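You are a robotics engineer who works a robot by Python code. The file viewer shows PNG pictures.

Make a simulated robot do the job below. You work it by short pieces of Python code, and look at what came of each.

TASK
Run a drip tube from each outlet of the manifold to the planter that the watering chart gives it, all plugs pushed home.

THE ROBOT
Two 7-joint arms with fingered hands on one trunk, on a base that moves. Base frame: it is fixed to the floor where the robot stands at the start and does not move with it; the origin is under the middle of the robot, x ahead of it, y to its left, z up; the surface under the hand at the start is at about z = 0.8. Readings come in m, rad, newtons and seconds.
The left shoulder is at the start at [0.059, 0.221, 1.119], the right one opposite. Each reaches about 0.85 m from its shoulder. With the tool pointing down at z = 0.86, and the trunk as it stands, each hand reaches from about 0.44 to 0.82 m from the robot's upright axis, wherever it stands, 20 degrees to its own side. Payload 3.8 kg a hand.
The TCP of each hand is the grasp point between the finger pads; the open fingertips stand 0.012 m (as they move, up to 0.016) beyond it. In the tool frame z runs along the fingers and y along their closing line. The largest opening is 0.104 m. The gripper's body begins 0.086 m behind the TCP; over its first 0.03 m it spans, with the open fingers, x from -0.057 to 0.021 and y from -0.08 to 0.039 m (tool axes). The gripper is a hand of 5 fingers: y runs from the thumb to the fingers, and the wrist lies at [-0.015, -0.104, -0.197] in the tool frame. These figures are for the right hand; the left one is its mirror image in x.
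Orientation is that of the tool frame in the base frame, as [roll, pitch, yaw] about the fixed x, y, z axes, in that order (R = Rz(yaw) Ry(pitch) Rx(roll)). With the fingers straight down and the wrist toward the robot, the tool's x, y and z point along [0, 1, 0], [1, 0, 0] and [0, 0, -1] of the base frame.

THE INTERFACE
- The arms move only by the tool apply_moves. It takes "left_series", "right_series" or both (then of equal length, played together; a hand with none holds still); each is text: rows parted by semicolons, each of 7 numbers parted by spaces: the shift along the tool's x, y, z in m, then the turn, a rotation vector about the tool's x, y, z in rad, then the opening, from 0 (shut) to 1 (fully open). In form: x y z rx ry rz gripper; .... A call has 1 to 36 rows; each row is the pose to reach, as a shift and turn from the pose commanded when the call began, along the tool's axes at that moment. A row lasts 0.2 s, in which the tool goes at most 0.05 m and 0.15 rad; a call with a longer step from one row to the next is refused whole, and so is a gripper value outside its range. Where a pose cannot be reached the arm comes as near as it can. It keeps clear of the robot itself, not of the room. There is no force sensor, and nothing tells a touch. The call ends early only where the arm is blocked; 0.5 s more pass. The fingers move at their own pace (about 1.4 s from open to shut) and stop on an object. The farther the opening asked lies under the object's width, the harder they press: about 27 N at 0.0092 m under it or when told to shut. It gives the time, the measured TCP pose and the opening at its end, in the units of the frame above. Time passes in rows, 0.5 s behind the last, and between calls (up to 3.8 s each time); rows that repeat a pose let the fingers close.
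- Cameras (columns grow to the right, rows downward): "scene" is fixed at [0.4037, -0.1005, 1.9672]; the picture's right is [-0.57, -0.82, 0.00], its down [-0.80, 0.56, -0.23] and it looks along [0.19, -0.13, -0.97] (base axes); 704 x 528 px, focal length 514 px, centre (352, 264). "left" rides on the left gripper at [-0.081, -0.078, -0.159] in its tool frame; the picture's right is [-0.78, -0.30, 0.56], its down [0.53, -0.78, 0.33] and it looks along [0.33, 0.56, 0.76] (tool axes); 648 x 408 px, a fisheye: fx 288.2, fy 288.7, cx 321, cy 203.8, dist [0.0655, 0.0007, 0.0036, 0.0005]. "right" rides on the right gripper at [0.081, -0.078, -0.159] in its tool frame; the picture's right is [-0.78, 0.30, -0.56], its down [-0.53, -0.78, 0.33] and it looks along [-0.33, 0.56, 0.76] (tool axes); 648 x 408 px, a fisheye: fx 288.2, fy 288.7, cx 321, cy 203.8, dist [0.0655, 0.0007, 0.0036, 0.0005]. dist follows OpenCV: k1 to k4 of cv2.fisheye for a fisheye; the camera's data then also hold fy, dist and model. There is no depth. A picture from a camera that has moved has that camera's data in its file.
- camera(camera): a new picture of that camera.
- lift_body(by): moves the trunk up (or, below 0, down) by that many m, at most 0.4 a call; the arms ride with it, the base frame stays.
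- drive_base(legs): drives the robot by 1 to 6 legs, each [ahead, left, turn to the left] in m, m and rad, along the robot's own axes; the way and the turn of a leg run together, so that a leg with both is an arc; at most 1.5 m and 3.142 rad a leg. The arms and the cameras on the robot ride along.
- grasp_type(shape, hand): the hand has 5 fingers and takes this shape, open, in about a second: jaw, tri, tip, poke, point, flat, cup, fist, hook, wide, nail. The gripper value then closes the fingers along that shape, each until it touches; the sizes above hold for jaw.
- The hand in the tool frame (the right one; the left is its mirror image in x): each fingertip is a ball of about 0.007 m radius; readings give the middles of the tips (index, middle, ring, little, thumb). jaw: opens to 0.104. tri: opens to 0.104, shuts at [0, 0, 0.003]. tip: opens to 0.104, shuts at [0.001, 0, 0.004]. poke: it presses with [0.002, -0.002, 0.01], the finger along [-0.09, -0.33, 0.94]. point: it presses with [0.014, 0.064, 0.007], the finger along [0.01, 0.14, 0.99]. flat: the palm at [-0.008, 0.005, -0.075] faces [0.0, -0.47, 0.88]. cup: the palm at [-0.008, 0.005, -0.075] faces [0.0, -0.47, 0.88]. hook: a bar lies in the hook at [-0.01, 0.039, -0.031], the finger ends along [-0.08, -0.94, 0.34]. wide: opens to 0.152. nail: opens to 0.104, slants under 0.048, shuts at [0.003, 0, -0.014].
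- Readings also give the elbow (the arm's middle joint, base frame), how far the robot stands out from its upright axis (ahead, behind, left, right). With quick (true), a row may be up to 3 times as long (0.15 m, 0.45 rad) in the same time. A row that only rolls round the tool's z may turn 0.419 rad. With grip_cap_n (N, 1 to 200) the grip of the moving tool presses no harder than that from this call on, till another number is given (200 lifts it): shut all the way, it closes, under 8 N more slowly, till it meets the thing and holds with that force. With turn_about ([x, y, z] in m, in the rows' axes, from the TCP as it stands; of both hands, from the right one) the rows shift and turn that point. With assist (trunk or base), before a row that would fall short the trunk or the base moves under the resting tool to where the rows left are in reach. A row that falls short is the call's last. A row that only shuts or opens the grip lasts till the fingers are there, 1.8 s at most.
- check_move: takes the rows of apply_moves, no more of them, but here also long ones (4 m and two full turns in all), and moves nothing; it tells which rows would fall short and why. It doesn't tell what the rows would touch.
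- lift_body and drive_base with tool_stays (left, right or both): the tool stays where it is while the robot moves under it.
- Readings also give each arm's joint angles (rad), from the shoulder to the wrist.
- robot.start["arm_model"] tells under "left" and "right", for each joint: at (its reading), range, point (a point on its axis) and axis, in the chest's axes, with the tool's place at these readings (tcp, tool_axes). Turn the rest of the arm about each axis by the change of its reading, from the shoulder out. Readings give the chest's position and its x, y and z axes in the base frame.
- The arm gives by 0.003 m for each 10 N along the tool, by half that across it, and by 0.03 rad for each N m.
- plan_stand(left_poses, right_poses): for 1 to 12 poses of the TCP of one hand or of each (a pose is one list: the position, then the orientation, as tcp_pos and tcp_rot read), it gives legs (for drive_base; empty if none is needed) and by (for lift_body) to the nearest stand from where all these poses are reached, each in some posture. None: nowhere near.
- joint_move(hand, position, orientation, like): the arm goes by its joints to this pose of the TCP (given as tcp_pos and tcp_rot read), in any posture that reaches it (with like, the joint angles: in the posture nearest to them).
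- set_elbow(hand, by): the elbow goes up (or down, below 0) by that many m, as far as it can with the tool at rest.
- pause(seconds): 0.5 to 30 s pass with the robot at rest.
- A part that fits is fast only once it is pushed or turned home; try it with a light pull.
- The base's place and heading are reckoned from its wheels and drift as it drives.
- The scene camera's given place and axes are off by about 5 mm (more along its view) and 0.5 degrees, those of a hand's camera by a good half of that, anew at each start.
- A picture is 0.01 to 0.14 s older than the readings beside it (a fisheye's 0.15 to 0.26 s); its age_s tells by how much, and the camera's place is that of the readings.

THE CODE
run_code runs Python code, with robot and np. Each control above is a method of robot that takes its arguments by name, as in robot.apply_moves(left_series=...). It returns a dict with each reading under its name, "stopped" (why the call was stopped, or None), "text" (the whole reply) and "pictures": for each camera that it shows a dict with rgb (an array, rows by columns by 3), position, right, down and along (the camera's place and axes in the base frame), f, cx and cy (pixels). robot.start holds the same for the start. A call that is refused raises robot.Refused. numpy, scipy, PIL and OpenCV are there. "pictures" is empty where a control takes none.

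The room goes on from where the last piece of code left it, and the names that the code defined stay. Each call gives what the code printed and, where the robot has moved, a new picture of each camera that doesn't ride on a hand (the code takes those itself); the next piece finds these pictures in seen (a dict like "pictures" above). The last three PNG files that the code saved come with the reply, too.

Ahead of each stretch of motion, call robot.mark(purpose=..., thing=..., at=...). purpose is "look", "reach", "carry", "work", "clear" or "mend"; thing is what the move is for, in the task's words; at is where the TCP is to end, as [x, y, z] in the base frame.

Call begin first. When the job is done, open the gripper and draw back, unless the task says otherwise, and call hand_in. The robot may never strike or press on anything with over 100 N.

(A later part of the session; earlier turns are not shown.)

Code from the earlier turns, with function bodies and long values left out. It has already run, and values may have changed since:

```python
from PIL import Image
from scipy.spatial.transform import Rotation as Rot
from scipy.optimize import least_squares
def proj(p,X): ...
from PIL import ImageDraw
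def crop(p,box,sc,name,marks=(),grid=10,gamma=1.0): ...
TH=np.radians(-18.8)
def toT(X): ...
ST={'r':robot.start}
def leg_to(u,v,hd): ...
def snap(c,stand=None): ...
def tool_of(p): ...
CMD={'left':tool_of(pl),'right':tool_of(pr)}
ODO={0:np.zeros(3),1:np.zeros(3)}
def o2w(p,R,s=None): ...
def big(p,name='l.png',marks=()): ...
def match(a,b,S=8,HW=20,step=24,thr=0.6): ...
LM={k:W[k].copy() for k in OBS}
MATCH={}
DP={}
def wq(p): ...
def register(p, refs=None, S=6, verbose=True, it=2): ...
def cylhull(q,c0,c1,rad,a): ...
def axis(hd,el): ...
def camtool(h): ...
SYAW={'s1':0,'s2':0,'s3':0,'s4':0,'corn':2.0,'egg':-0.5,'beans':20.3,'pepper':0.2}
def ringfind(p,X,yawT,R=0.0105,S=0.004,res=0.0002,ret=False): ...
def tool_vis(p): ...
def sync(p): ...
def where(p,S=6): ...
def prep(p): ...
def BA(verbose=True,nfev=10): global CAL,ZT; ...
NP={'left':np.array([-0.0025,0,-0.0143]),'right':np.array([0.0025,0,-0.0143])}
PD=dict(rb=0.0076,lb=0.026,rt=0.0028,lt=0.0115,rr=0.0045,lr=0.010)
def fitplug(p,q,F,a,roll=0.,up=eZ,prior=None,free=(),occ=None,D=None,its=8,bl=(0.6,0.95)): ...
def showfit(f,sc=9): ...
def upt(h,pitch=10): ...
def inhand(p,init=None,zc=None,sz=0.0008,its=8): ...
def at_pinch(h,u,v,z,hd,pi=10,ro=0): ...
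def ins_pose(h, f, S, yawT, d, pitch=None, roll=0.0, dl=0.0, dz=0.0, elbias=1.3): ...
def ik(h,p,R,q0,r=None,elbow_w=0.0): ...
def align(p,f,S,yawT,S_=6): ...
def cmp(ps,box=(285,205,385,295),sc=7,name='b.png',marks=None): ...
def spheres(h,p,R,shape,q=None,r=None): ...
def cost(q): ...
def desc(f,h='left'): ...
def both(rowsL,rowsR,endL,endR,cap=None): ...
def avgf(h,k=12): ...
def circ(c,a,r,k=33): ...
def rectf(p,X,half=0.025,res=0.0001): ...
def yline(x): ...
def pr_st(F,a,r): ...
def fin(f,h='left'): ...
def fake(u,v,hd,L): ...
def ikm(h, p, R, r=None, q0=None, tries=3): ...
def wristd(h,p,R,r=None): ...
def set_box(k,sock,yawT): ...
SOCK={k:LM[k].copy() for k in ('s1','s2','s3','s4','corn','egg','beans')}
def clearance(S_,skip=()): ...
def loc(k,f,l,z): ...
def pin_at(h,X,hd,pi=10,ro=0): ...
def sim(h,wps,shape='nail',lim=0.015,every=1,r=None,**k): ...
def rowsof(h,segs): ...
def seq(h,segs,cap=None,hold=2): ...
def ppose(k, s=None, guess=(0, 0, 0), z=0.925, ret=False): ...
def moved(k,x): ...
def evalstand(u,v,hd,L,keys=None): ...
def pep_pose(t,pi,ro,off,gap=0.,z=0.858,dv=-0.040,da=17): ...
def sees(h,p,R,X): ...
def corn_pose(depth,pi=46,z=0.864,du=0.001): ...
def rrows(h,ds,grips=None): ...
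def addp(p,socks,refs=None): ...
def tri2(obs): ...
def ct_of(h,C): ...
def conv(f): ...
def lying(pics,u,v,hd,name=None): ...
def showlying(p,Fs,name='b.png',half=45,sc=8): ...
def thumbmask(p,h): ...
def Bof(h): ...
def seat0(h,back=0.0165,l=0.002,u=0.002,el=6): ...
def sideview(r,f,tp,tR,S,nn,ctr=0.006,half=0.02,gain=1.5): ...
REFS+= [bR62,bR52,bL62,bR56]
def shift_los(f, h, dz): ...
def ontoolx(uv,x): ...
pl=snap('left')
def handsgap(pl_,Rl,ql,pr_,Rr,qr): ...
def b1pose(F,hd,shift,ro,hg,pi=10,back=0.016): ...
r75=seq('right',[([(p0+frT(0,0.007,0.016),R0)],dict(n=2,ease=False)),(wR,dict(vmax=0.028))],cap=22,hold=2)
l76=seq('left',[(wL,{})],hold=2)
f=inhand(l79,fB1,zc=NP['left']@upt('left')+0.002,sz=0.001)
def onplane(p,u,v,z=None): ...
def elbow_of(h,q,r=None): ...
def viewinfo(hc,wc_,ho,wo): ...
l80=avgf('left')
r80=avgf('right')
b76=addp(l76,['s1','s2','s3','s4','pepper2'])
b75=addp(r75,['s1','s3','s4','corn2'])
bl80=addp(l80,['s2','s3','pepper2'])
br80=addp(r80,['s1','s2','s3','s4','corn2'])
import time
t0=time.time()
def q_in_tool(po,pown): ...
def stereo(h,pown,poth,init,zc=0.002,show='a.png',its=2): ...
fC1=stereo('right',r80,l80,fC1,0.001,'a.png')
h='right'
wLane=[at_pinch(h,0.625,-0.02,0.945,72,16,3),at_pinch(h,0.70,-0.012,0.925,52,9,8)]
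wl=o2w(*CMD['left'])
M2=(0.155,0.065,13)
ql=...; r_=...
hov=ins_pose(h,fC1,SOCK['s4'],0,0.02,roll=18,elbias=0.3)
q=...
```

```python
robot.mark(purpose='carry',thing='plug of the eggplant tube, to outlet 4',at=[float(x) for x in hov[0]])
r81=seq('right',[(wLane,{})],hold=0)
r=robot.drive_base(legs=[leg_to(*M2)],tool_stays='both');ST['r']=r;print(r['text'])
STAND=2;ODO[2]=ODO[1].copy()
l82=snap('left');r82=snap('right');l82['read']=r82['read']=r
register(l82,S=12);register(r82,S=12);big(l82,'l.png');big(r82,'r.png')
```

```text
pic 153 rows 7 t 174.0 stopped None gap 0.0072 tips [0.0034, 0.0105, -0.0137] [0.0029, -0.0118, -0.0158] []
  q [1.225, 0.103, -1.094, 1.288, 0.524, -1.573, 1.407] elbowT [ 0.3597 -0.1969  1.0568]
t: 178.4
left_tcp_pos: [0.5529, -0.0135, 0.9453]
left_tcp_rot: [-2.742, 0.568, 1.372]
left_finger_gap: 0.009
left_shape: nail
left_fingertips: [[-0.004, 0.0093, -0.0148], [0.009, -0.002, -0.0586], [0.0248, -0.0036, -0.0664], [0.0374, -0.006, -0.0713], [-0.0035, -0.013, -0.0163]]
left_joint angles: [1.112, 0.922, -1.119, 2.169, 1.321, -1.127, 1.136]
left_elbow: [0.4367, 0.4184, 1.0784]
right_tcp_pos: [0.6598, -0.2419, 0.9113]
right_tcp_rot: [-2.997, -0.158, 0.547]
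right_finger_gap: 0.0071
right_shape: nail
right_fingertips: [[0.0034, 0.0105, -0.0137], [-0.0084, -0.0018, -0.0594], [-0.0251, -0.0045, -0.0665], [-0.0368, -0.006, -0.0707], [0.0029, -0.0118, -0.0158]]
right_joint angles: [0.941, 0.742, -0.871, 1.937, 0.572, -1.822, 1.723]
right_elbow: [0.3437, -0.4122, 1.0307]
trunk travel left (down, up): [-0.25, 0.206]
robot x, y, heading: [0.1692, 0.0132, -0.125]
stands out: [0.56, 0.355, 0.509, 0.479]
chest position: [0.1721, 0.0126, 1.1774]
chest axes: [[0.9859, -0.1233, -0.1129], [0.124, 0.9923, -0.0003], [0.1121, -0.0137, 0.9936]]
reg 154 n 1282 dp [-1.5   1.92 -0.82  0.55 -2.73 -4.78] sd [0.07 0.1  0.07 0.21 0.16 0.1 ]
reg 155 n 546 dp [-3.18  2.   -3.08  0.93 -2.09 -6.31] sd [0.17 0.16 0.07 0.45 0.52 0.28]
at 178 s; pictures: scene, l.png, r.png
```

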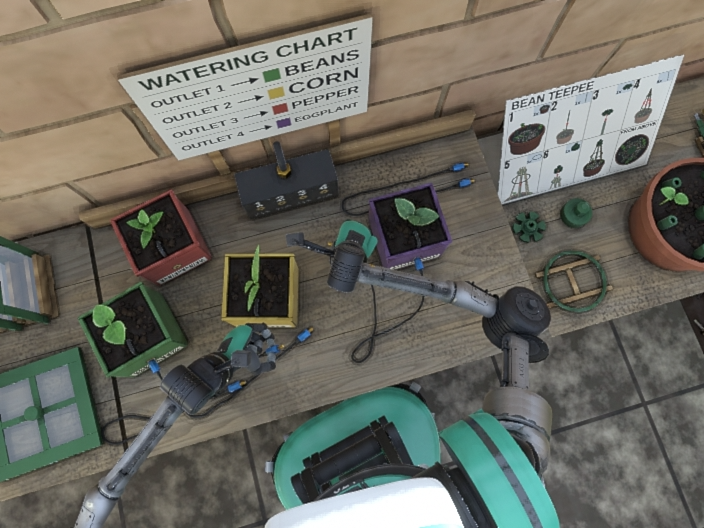

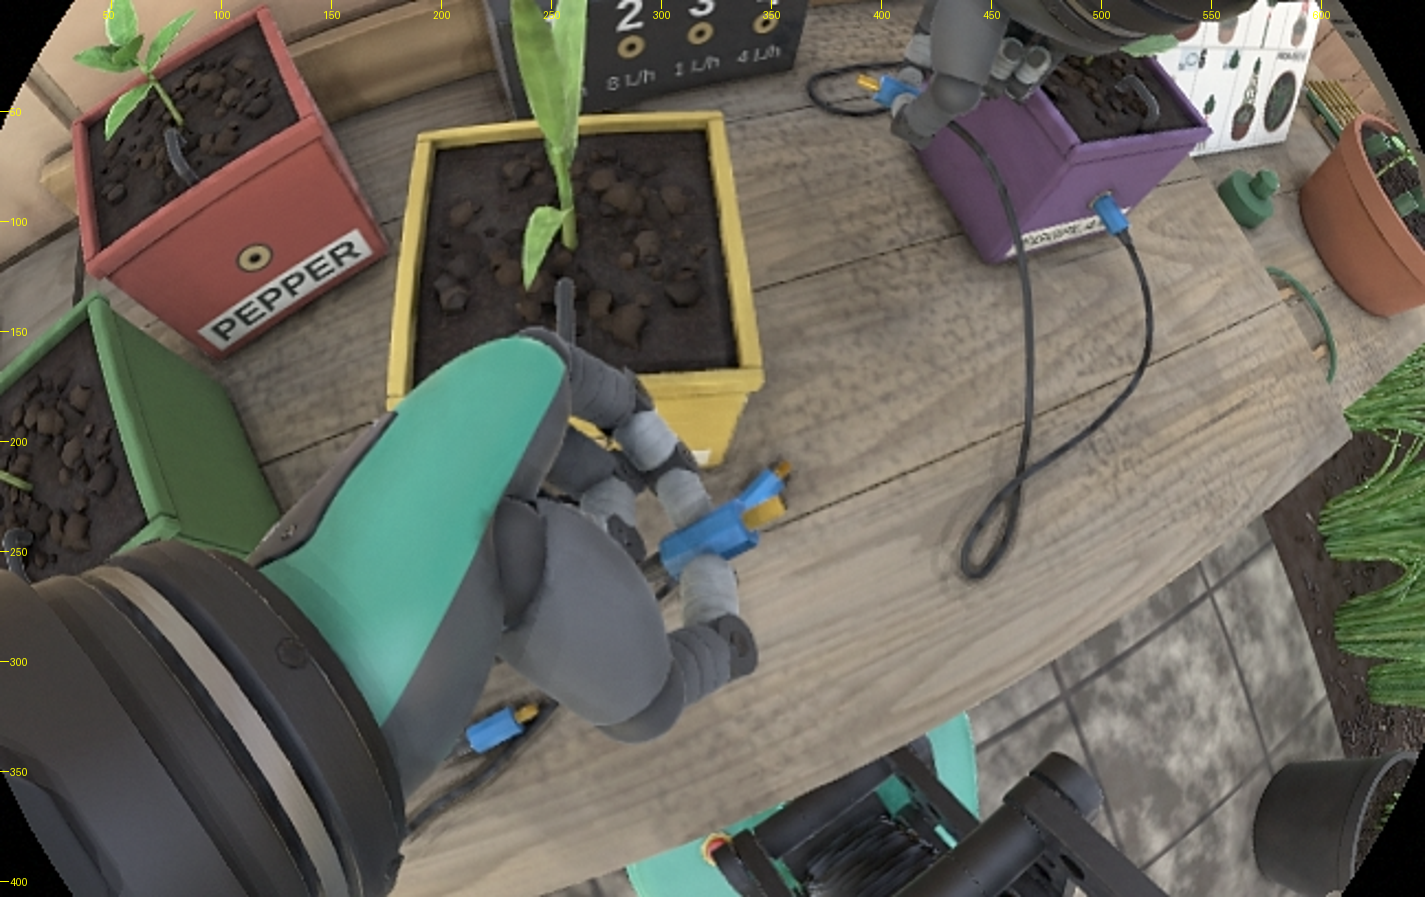

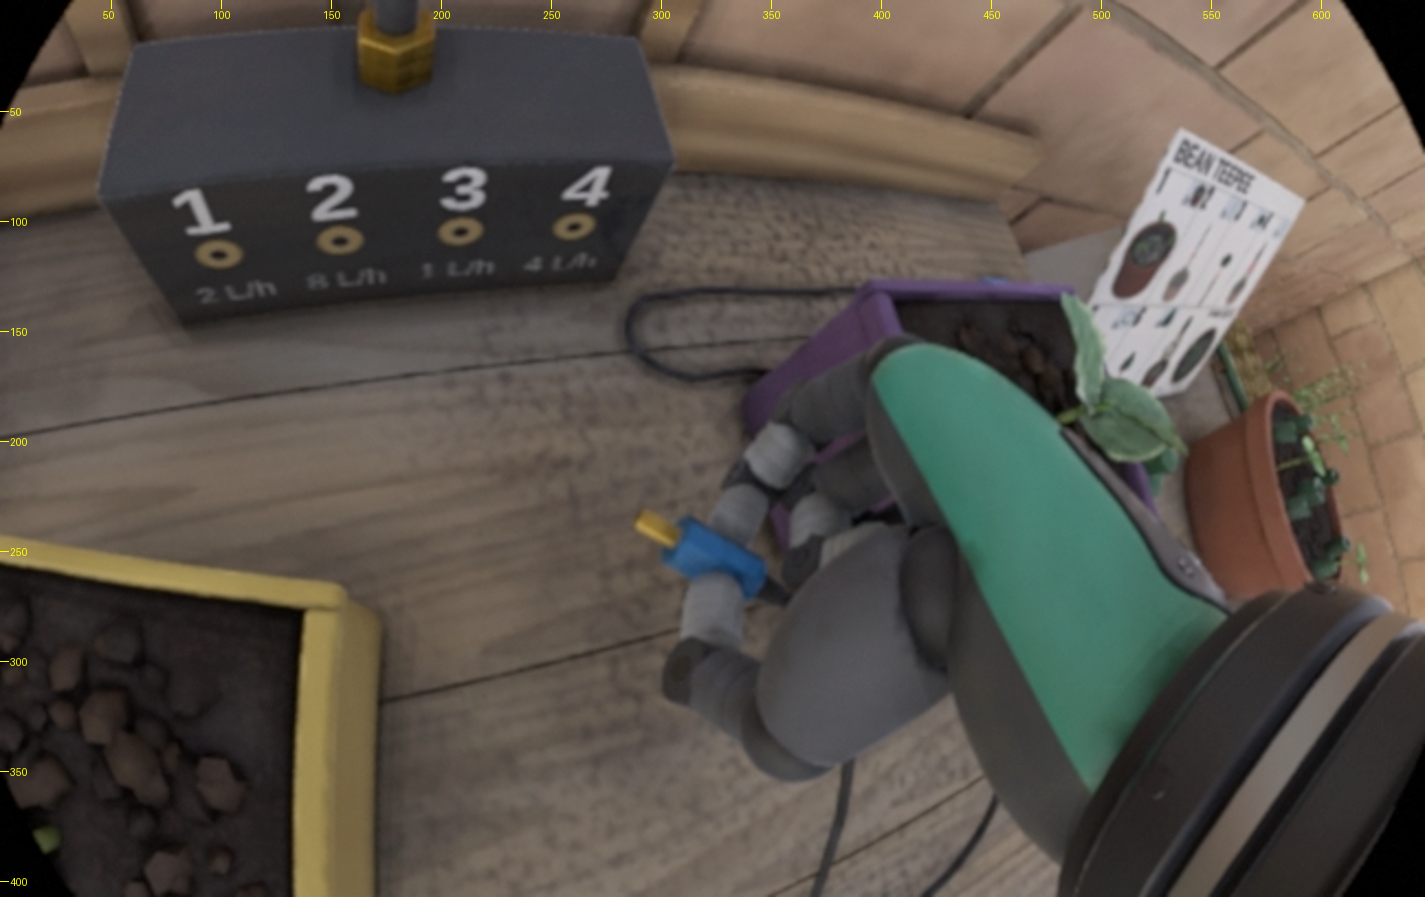

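```python
def fold(ps):
    # fold the pictures' offsets into the stand's odometry offset
    tv=[tool_vis(p) for p in ps];to=[tool_of(p) for p in ps]
    def res(o):
        Q=Rot.from_rotvec([0,0,o[2]]).as_matrix();r=[]
        for (a,Ra),(b,Rb) in zip(tv,to): r+=list((Q@b+[o[0],o[1],0]-a)[:2]/0.001)+[Rot.from_matrix(Q@Rb@Ra.T).as_rotvec()[2]/0.002]
        return r
    ODO[STAND]=least_squares(res,ODO[STAND],x_scale=0.001).x;print('ODO',np.round(ODO[STAND]*1000,2))
    for p in ps:
        DP[p['id']]=np.zeros(6);register(p,S=6);sync(p)
fold([l82,r82])
b82=addp(r82,['s1','s2','s3','s4'])
f=inhand(r82,fC1,zc=NP['right']@upt('right')+0.0012,sz=0.0003);showfit(f).save('a.png')
qo=q_in_tool(l82,r82);g=dict(f,q=qo,p=l82);crop(l82,(375,20,435,65),20,'b.png',marks=[proj(qo,f['tip']),proj(qo,f['F']),proj(qo,f['F']-f['a']*PD['lb'])])
```

```text
ODO [-4.74 -0.91  1.27]
reg 154 n 1282 dp [ 0.45 -0.81  0.19  0.15 -1.03  0.79] sd [0.07 0.1  0.07 0.21 0.16 0.1 ]
reg 155 n 547 dp [-0.02  0.31 -1.1  -1.19 -0.11 -1.23] sd [0.17 0.16 0.07 0.46 0.52 0.28]
  ring 155 s1 0.94 [-0.   -0.43  0.57]
  ring 155 s2 0.93 [-0.   -0.2   0.72]
  ring 155 s3 0.94 [ 0.   -0.07  0.73]
  ring 155 s4 0.95 [0.   0.05 0.62]
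  inhand 155: pinch->axis(l,u) [1.9 1.2] back 17.6 yaw 0.3 el 6.6 roll 2 tip(f,l,u) [28.8  2.1  4.6] cost 0.130
at 178 s; pictures: a.png, b.png
```

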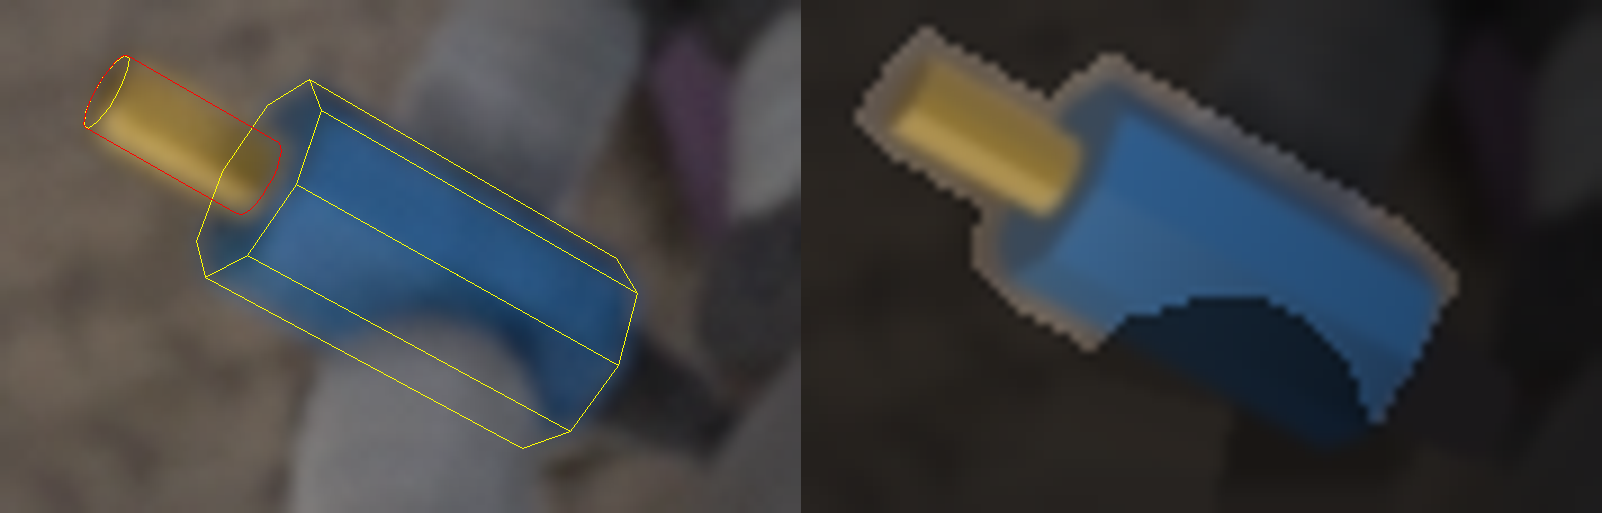

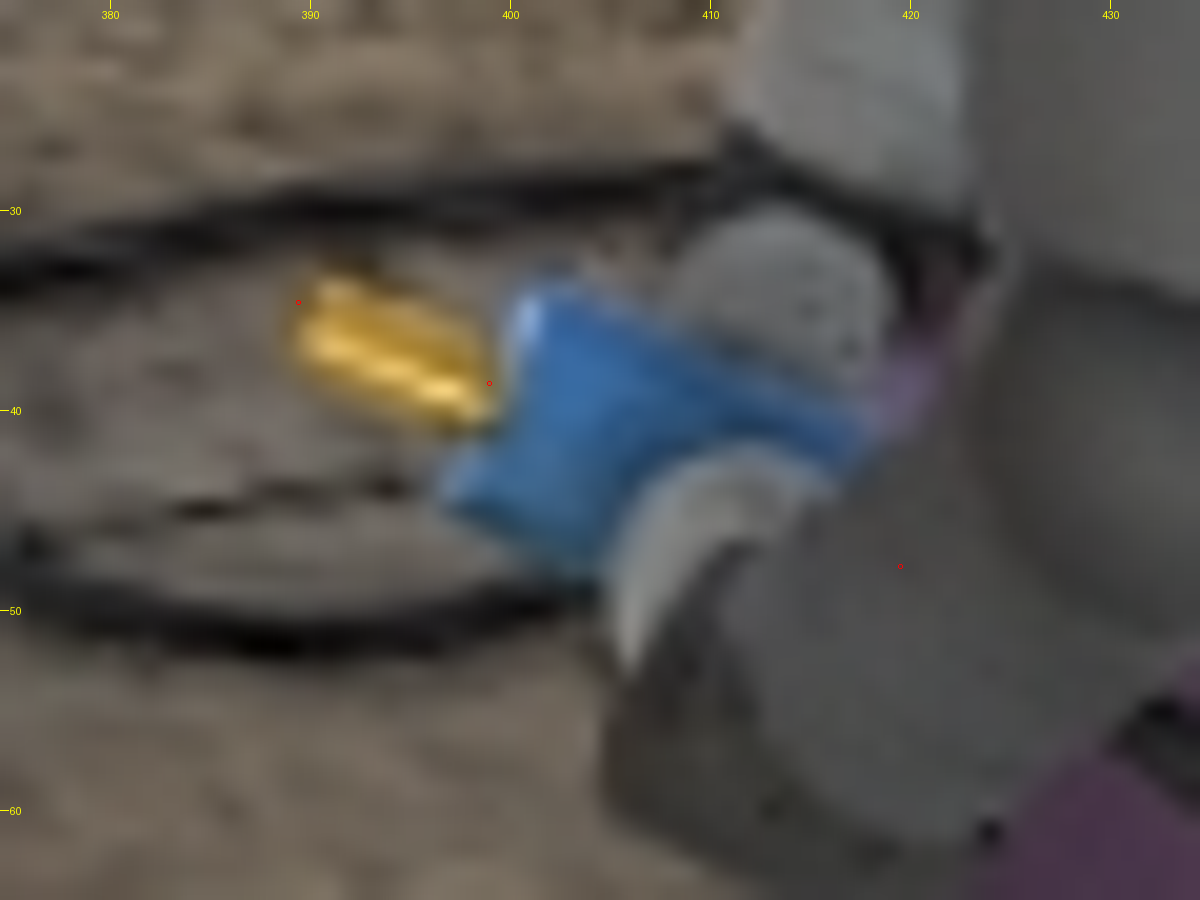

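```python
h='right';fC=shift_los(f,h,-0.0007)
hov=ins_pose(h,fC,SOCK['s4'],0,0.014,roll=18,pitch=4.5)
wS=[at_pinch(h,0.75,-0.018,0.897,28,7,14),at_pinch(h,0.79,-0.02,0.867,7,5,18),hov]
sim(h,wS,shape='nail0',lim=0.025,vmax=0.03)
wl2=at_pinch('left',0.528,0.155,0.958,-92,35,7)
sim('left',[wl2],shape='nail0',lim=0.025)
print(proj(camtool('left'),wl2[1].T@(SOCK['s4']-wl2[0])))
```

```text
rows 9 every row is in reach
0 [ 0.709 -0.018  0.921] [ 0.95  0.71 -0.87  1.88  0.57 -1.84  1.76] 0.0 {'egg': (21.9, 9)}
1 [ 0.72  -0.018  0.915] [ 0.96  0.66 -0.87  1.8   0.56 -1.86  1.81] 0.0 {'egg': (21.5, 9)}
2 [ 0.733 -0.018  0.907] [ 0.98  0.61 -0.86  1.7   0.55 -1.88  1.86] 0.0 {'egg': (22.9, 9)}
3 [ 0.747 -0.018  0.899] [ 1.    0.55 -0.85  1.59  0.55 -1.9   1.92] 0.0 {}
4 [ 0.76  -0.018  0.89 ] [ 1.02  0.5  -0.84  1.47  0.54 -1.9   1.99] 0.0 {}
5 [ 0.772 -0.019  0.88 ] [ 1.04  0.45 -0.82  1.36  0.53 -1.9   2.06] 0.0 {}
6 [ 0.785 -0.02   0.87 ] [ 1.06  0.39 -0.81  1.23  0.52 -1.88  2.11] 0.0 {}
7 [ 0.8   -0.02   0.862] [ 1.1   0.33 -0.8   1.09  0.5  -1.85  2.15] 0.0 {}
8 [ 0.815 -0.021  0.854] [ 1.15  0.27 -0.81  0.92  0.49 -1.81  2.17] 0.0 {}
rows 3 every row is in reach
0 [0.529 0.164 0.958] [ 1.09  0.94 -1.12  2.22  1.23 -1.08  1.19] 0.0 {'corn_plant': (4.2, 2)}
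1 [0.528 0.159 0.958] [ 1.06  0.96 -1.12  2.27  1.12 -1.03  1.24] 0.0 {'corn_plant': (6.9, 2)}
2 [0.528 0.155 0.958] [ 1.03  0.97 -1.13  2.32  1.01 -0.99  1.29] 0.0 {'corn_plant': (10.0, 2)}
[352.6797  57.302 ]
at 183 s; pictures: scene
```

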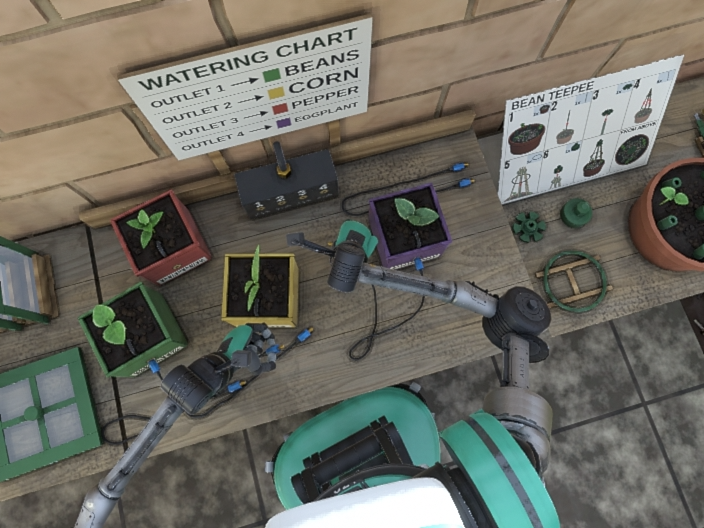

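```python
rr,er=rowsof('right',[(wS,dict(vmax=0.03))]);rl,el=rowsof('left',[([wl2],dict(n=5))])
robot.mark(purpose='carry',thing='plug of the eggplant tube, to outlet 4',at=[float(x) for x in hov[0]])
l83,r83=both(rl,rr+[rr[-1]]*3,el,er)
l83=avgf('left');r83=avgf('right');l83['read']=r83['read']=ST['r']
where(l83);where(r83);big(l83,'l.png');big(r83,'r.png')
f=inhand(r83,fC,zc=NP['right']@upt('right')+0.0009,sz=0.0003);showfit(f).save('a.png');align(r83,f,SOCK['s4'],0)
```

```text
pics 156 157 t 185.3 stopped None []
 qR [1.145, 0.258, -0.773, 0.911, 0.456, -1.808, 2.149] qL [1.033, 0.967, -1.127, 2.311, 1.012, -0.988, 1.288]
reg 158 n 1220 dp [ 0.24 -0.42 -0.52 -0.86 -0.1   0.63] sd [0.07 0.12 0.07 0.27 0.17 0.11]
  seen tcpT [0.5272 0.1485 0.9451] off cmd (T,mm) [ 1.05 -0.37  0.15] mrad(tool) [ 2.8 -0.7  1. ]
reg 159 n 142 dp [ 0.76  1.71  0.79  0.36  1.8  -1.99] sd [0.25 0.29 0.14 0.75 0.93 0.36]
  seen tcpT [ 0.8139 -0.016   0.8414] off cmd (T,mm) [0.4  0.47 0.72] mrad(tool) [ 0.9 -3.  -3.1]
  inhand 159: pinch->axis(l,u) [1.9 1. ] back 18.0 yaw 3.2 el 10.5 roll -2 tip(f,l,u) [28.7  3.5  6.4] cost 0.179
reg 159 n 141 dp [ 0.75  1.7   0.79  0.34  1.82 -1.99] sd [0.25 0.29 0.14 0.75 0.93 0.36]
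  pin end (fwd,left,up) mm [-13.3    1.45   3.47] yaw 1.4 el 5.6 | hand off cmd [0.41 0.47 0.72] [0.7 1.9 3.9]
at 186 s; pictures: scene, l.png, r.png, a.png
```

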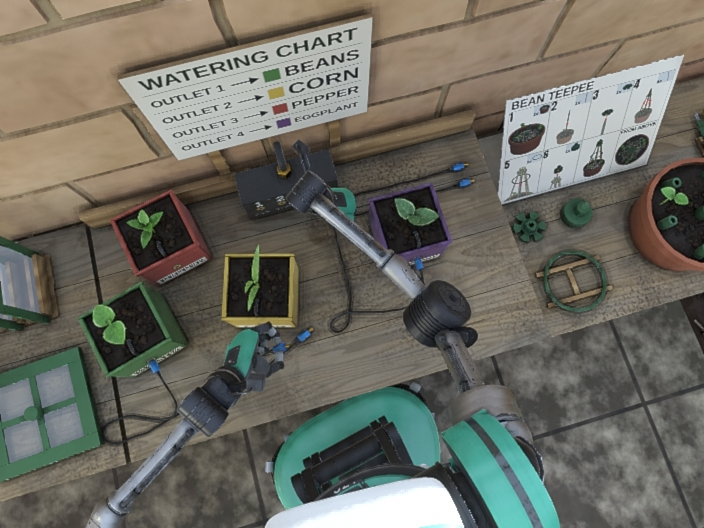

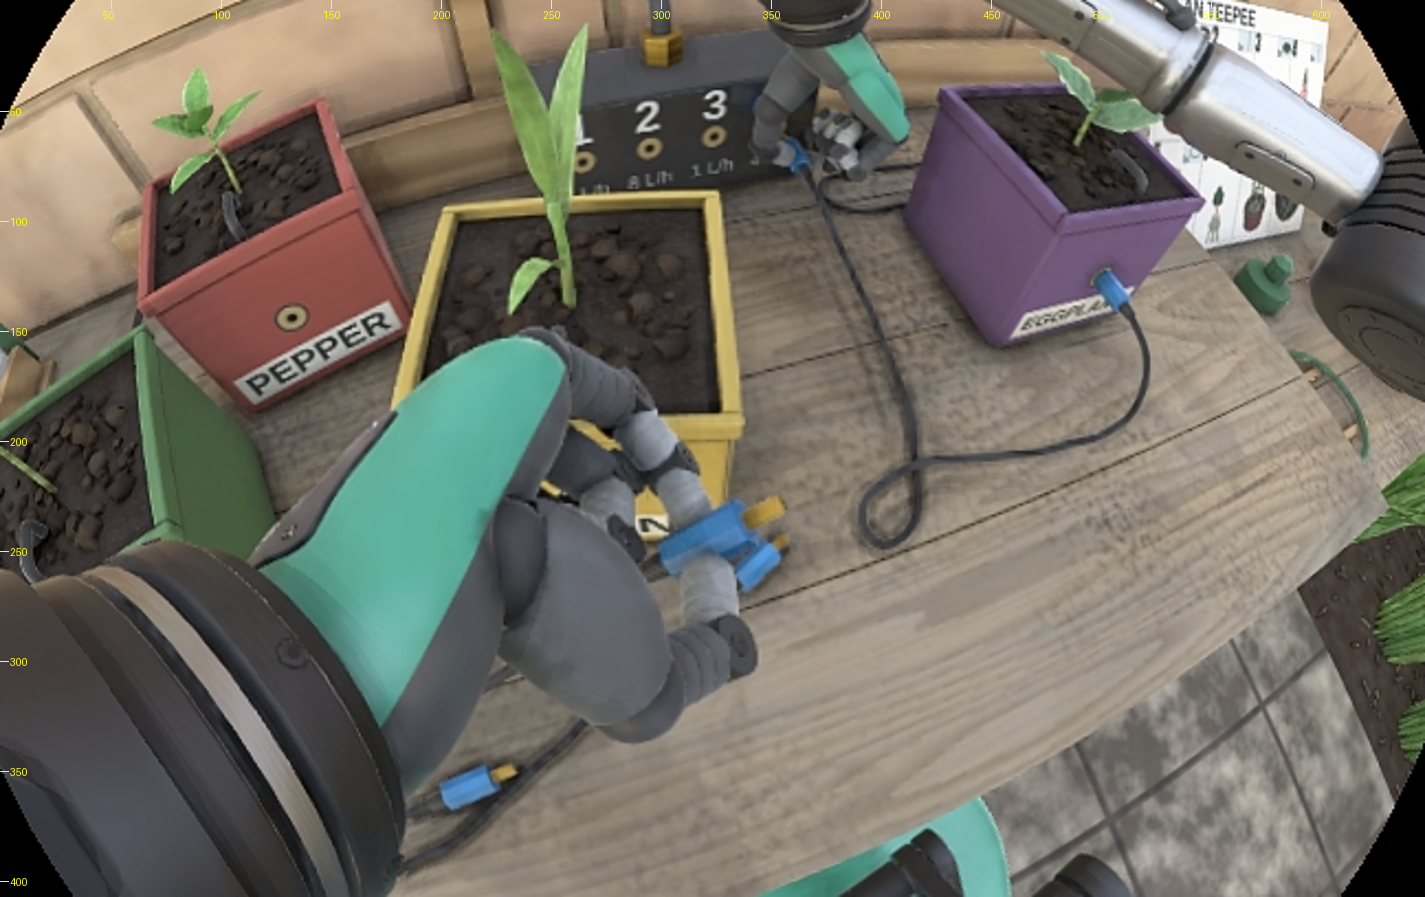

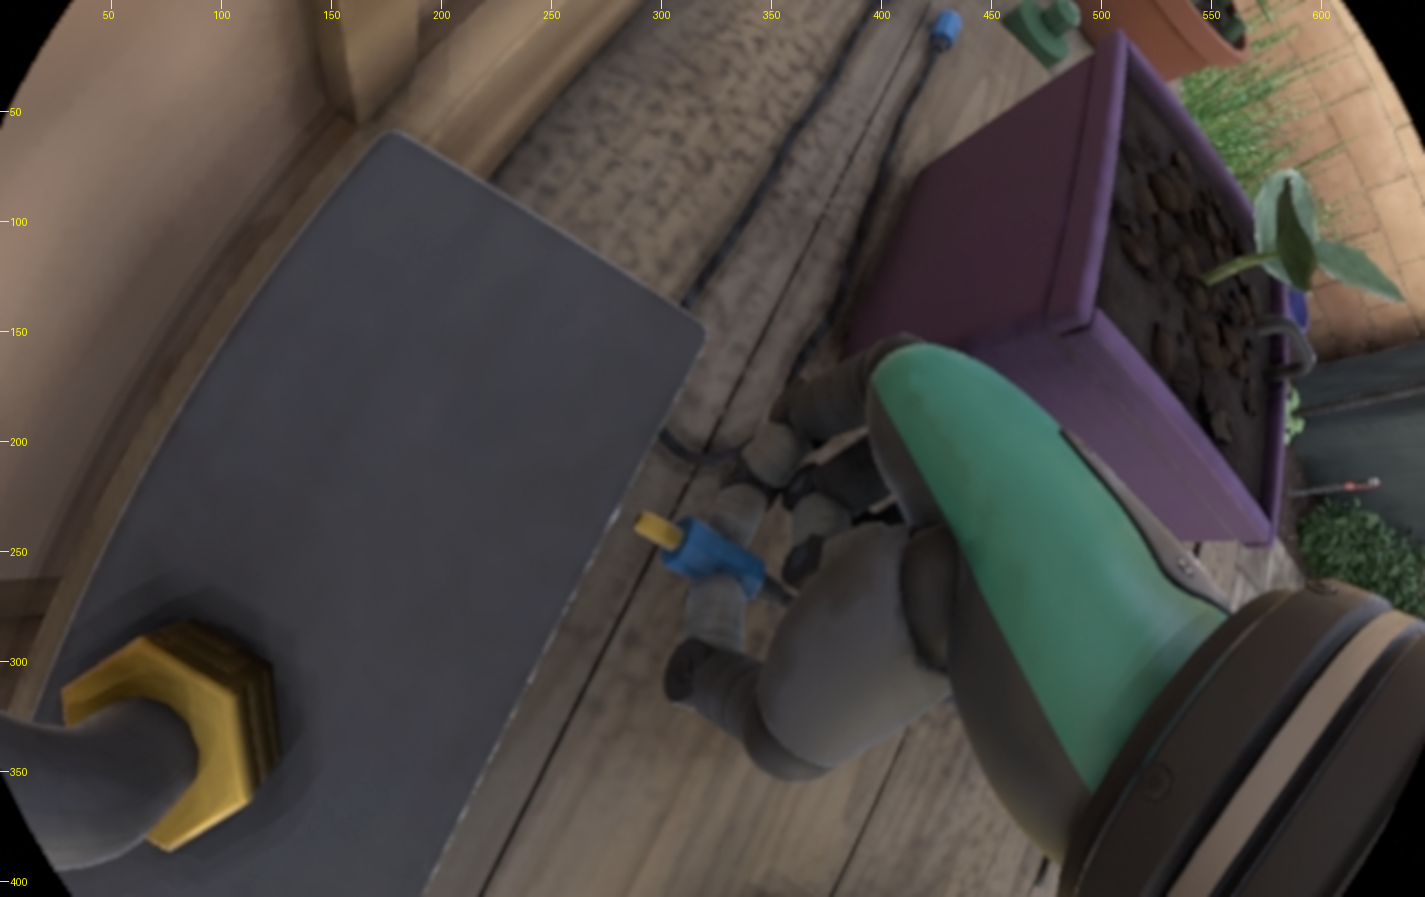

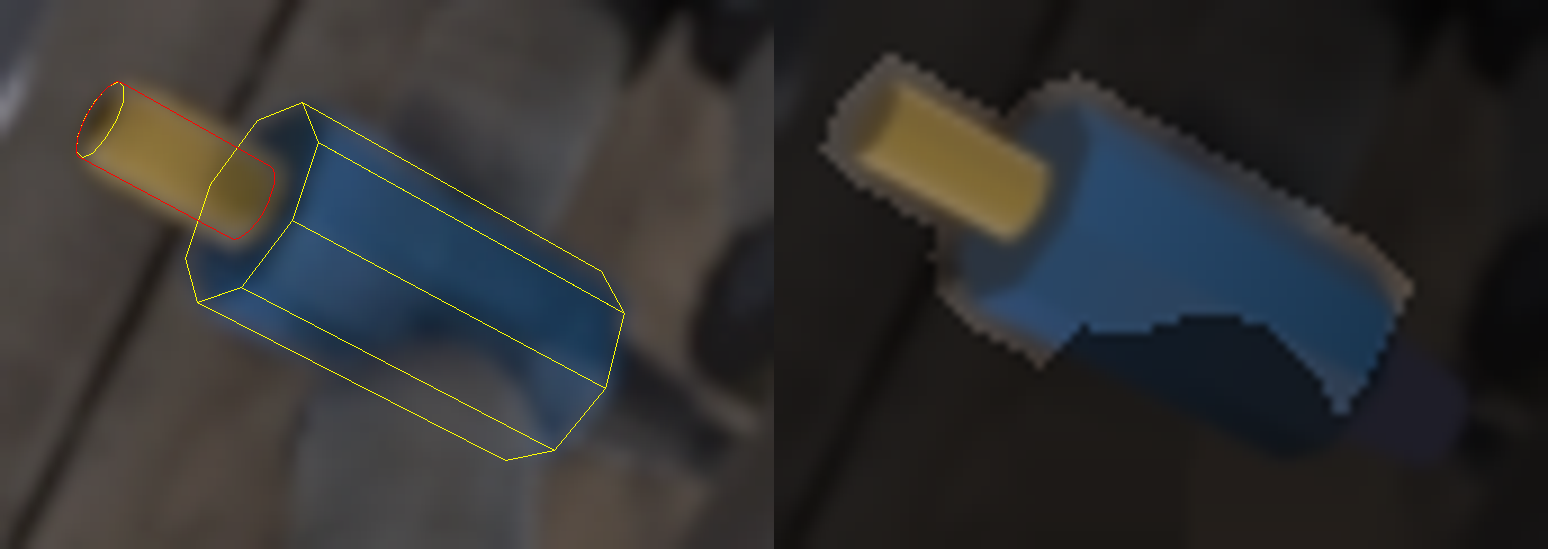

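```python
fs82=stereo('right',r82,l82,fC,0.001,'b.png')
cmp([r80,r82,r83],box=(275,215,365,285),sc=6,name='a.png')
qo=q_in_tool(l83,r83);f=fs82
ql=wq(l83);crop(l83,(315,45,385,95),20,'c.png',marks=[proj(qo,f['tip']),proj(qo,f['F']),proj(qo,f['F']-f['a']*PD['lb']),proj(ql,SOCK['s4']),proj(ql,SOCK['s3'])],gamma=0.7)
for k in ('s2','s3'): o=ringfind(l83,SOCK[k],0);print(k,o[1],np.round(toT(o[2]-SOCK[k])*1000,2))
for k in ('s2','s3'): o=ringfind(l82,SOCK[k],0);print(k,o[1],np.round(toT(o[2]-SOCK[k])*1000,2))
```

```text
inhand 155: pinch->axis(l,u) [2.1 1.5] back 17.7 yaw 0.3 el 6.6 roll 2 tip(f,l,u) [28.9  2.2  4.9] cost 0.132
  other: id 154 axis(l,u) [1.5 0.4] back 17.3 yaw 0.5 el 6.9 roll 4 tip [28.6  1.8  3.9] tipsmid [0.6 0.6 0.6] idx [  1 sd [0.11 0.2  0.18 0.27 0.23 0.26] cost 0.5
  own  : id 155 axis(l,u) [1.6 0.6] back 17.3 yaw 0.3 el 6.5 roll 2 tip [28.6  1.7  3.8] tipsmid [0.6 0.6 0.6] idx [  1 cost 0.13
  other: id 154 axis(l,u) [1.3 0.2] back 17.3 yaw 0.9 el 7.2 roll 5 tip [28.5  1.7  3.8] tipsmid [0.6 0.6 0.6] idx [  1 sd [0.11 0.2  0.18 0.27 0.23 0.25] cost 0.51
  own  : id 155 axis(l,u) [1.5 0.6] back 17.3 yaw 0.5 el 6.4 roll 2 tip [28.6  1.8  3.8] tipsmid [0.6 0.6 0.6] idx [  1 cost 0.13
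s2 0.9299642443656921 [0.   0.21 0.23]
s3 0.9191789627075195 [0.   0.21 0.16]
s2 0.9194778800010681 [0.   0.22 0.33]
s3 0.9202572107315063 [0.   0.18 0.39]
at 186 s; pictures: b.png, a.png, c.png
```

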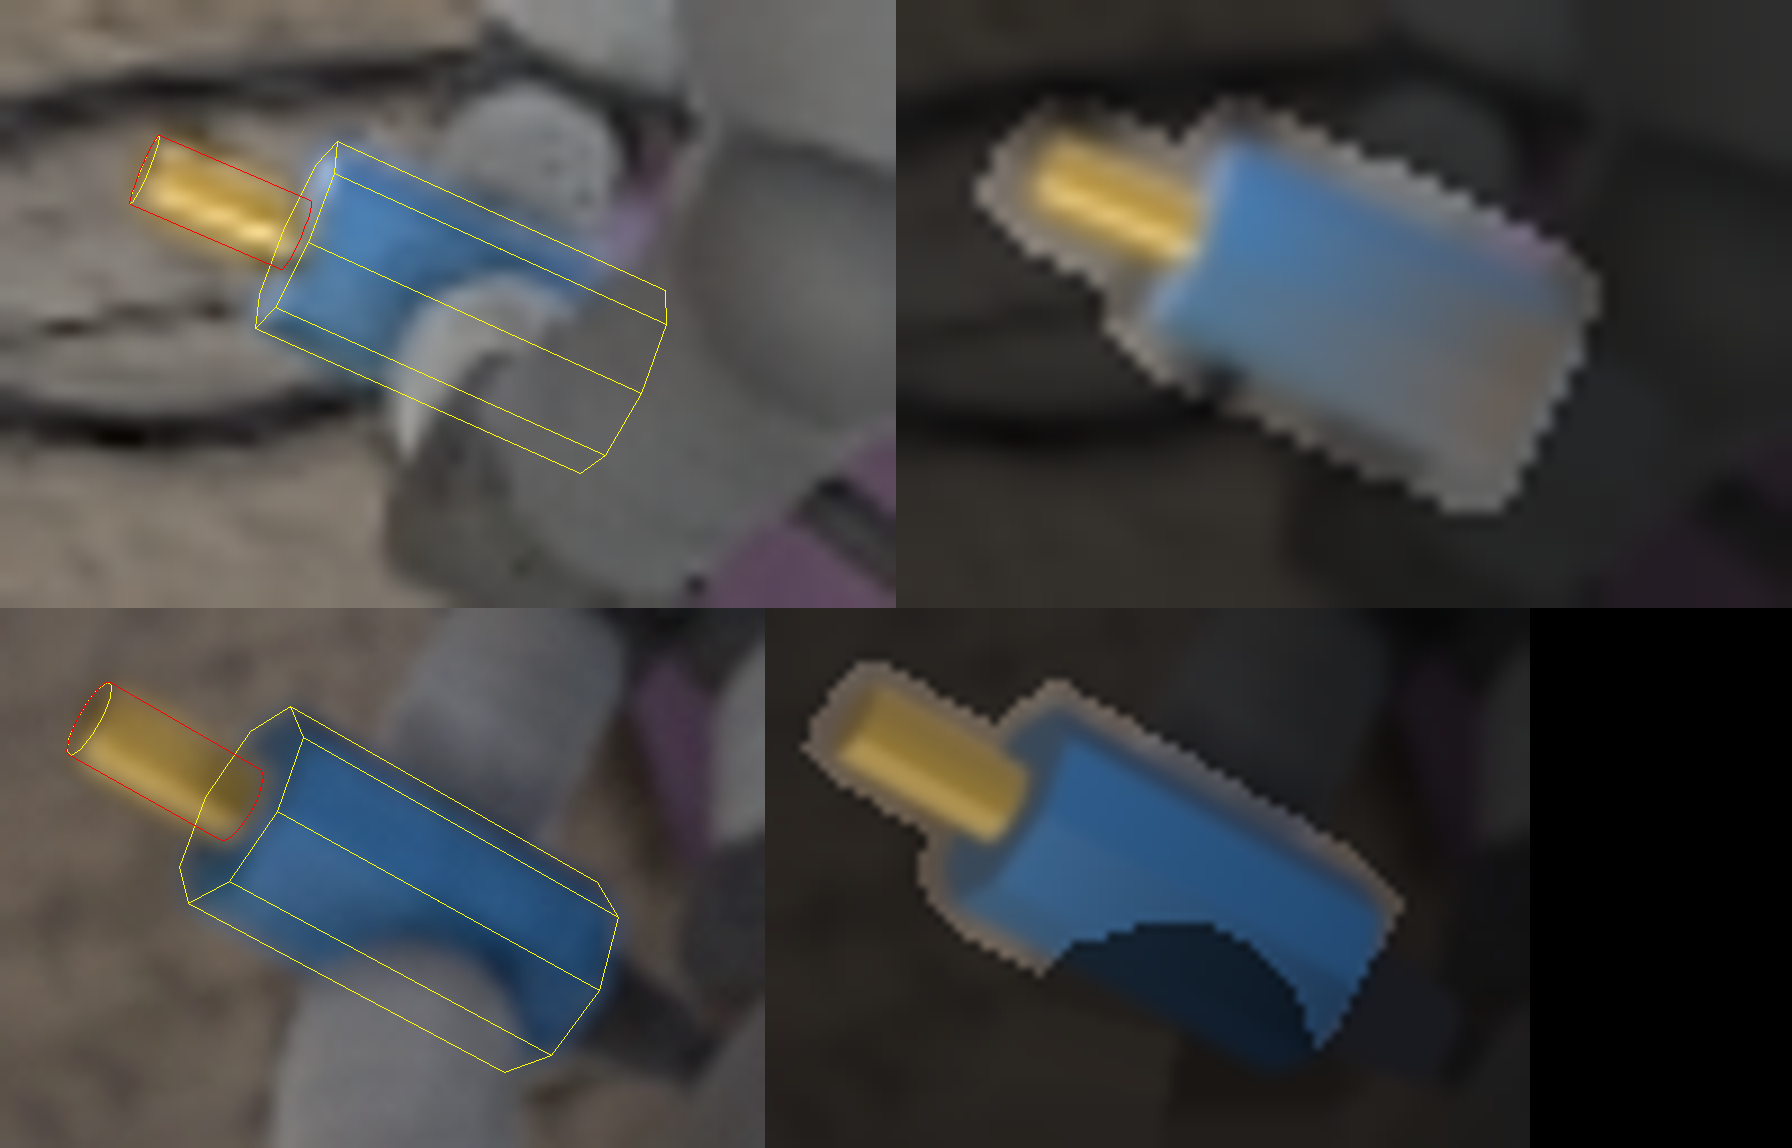

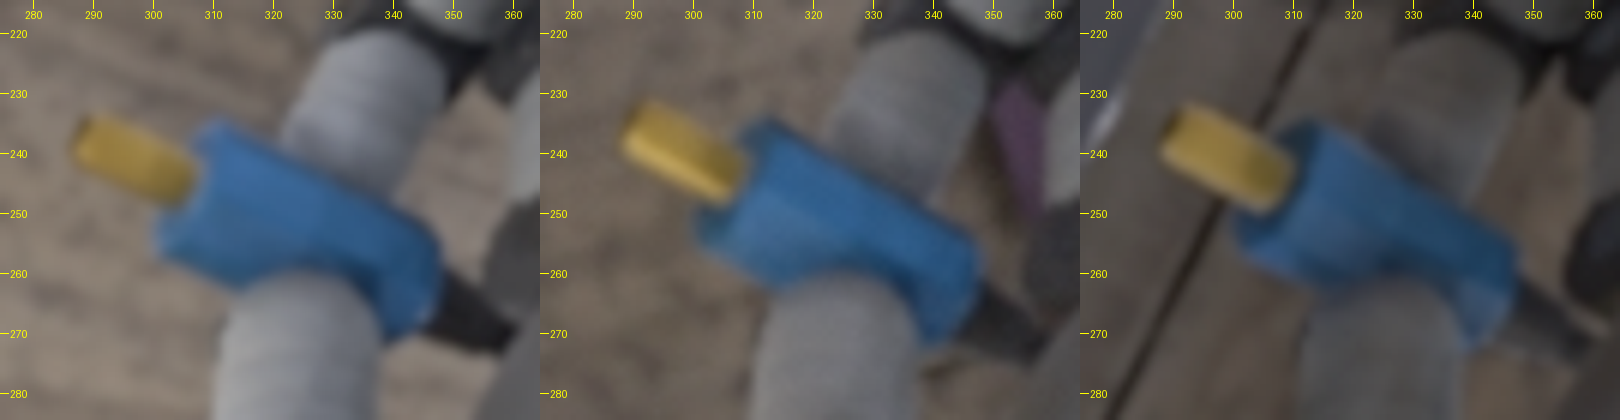

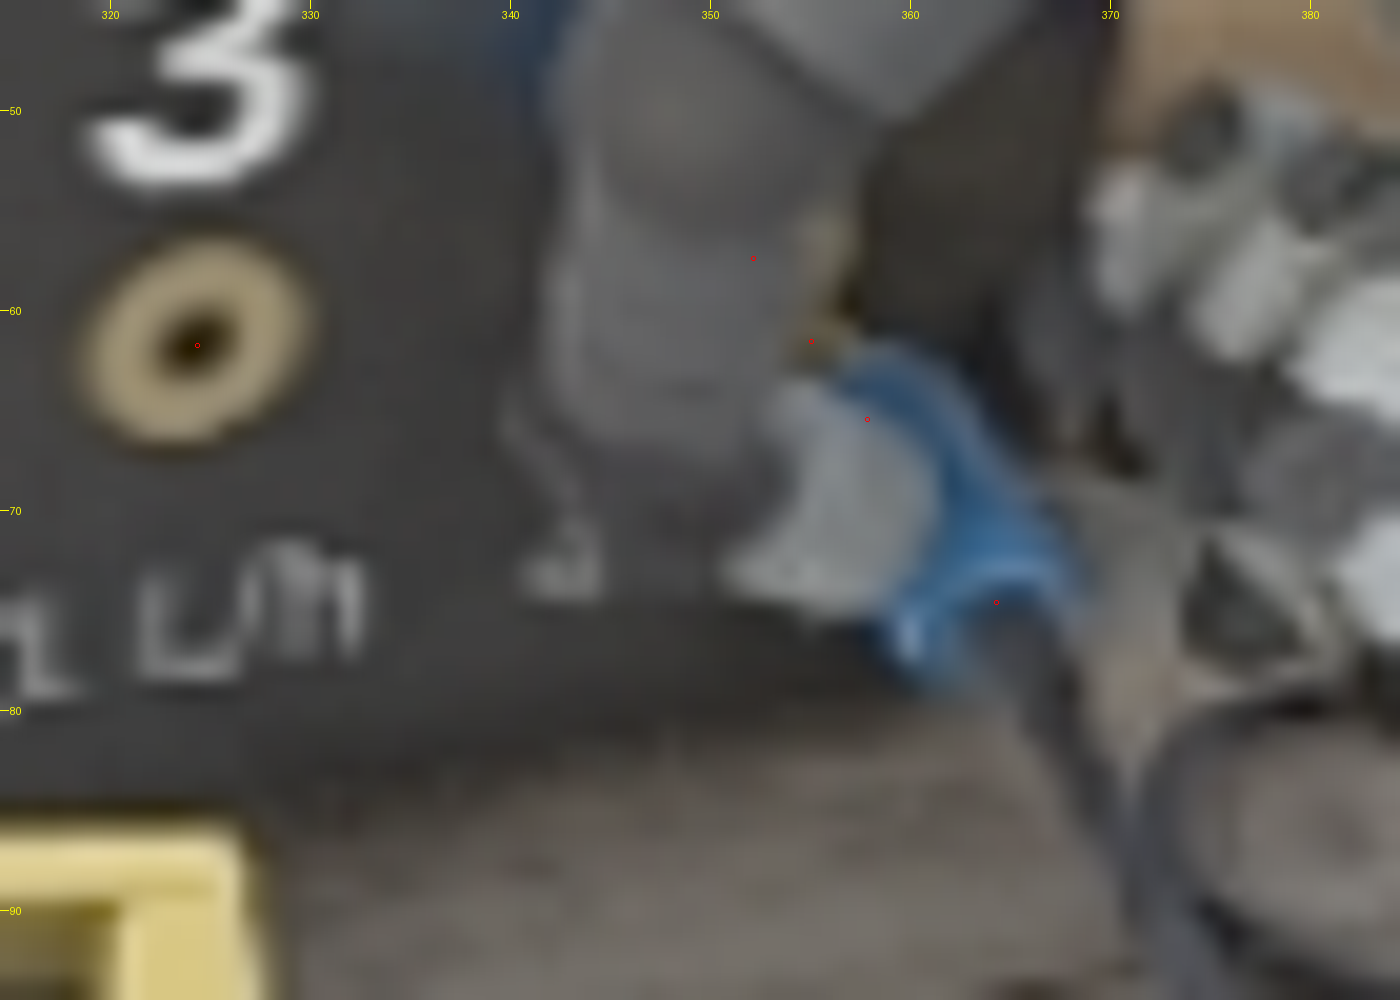

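```python
def ovl(p,q,fs,box,sc=24,gamma=0.65,h='right',extra=()):
    im=crop(p,box,sc,None,grid=5,gamma=gamma);d=ImageDraw.Draw(im)
    def poly(uv,c):
        P_=[tuple((x-box[:2]+0.5)*sc) for x in uv];d.line(P_+[P_[0]],fill=c)
    for f,c in fs:
        poly(cylhull(q,f['F'],f['F']+f['a']*PD['lt'],PD['rt'],f['a']),c);poly(cylhull(q,f['F'],f['F']-f['a']*PD['lb'],PD['rb']*0.96,f['a']),c)
        poly(proj(q,circ(f['F']-f['a']*PD['lb'],f['a'],PD['rb']*0.96)),c);poly(cylhull(q,f['F']-f['a']*PD['lb'],f['F']-f['a']*(PD['lb']+PD['lr']),PD['rr']*0.9,f['a']),c)
    for uv,c in extra: poly(uv,c)
    return im
f83=inhand(r83,fs82,zc=NP['right']@upt('right')+0.0005,sz=0.0002)
n0=axis(TH,0);ex=[(proj(ql,circ(SOCK[k],n0,r_)),(0,255,0)) for k in ('s4',) for r_ in (0.0085,0.003)]
A=ovl(l83,qo,[(fs82,(255,255,0))],(343,50,377,86),extra=ex);B=ovl(l83,qo,[(f83,(255,0,0))],(343,50,377,86),extra=ex)
o=Image.new('RGB',(A.width*2,A.height));o.paste(A,(0,0));o.paste(B,(A.width,0));o.save('a.png')
align(r83,f83,SOCK['s4'],0);align(r83,fs82,SOCK['s4'],0)
```

```text
inhand 159: pinch->axis(l,u) [1.8 0.6] back 17.8 yaw 3.0 el 10.3 roll -1 tip(f,l,u) [28.6  3.3  5.9] cost 0.180
reg 159 n 142 dp [ 0.76  1.71  0.79  0.35  1.81 -1.99] sd [0.25 0.29 0.14 0.75 0.93 0.36]
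  pin end (fwd,left,up) mm [-13.49   1.37   2.94] yaw 1.2 el 5.3 | hand off cmd [0.4  0.47 0.71] [0.6 1.9 4. ]
reg 159 n 141 dp [ 0.75  1.7   0.79  0.34  1.82 -1.99] sd [0.25 0.29 0.14 0.75 0.93 0.36]
  pin end (fwd,left,up) mm [-13.66   0.6    0.53] yaw 0.0 el 0.8 | hand off cmd [0.41 0.47 0.72] [0.7 1.9 3.9]
at 186 s; pictures: a.png
```

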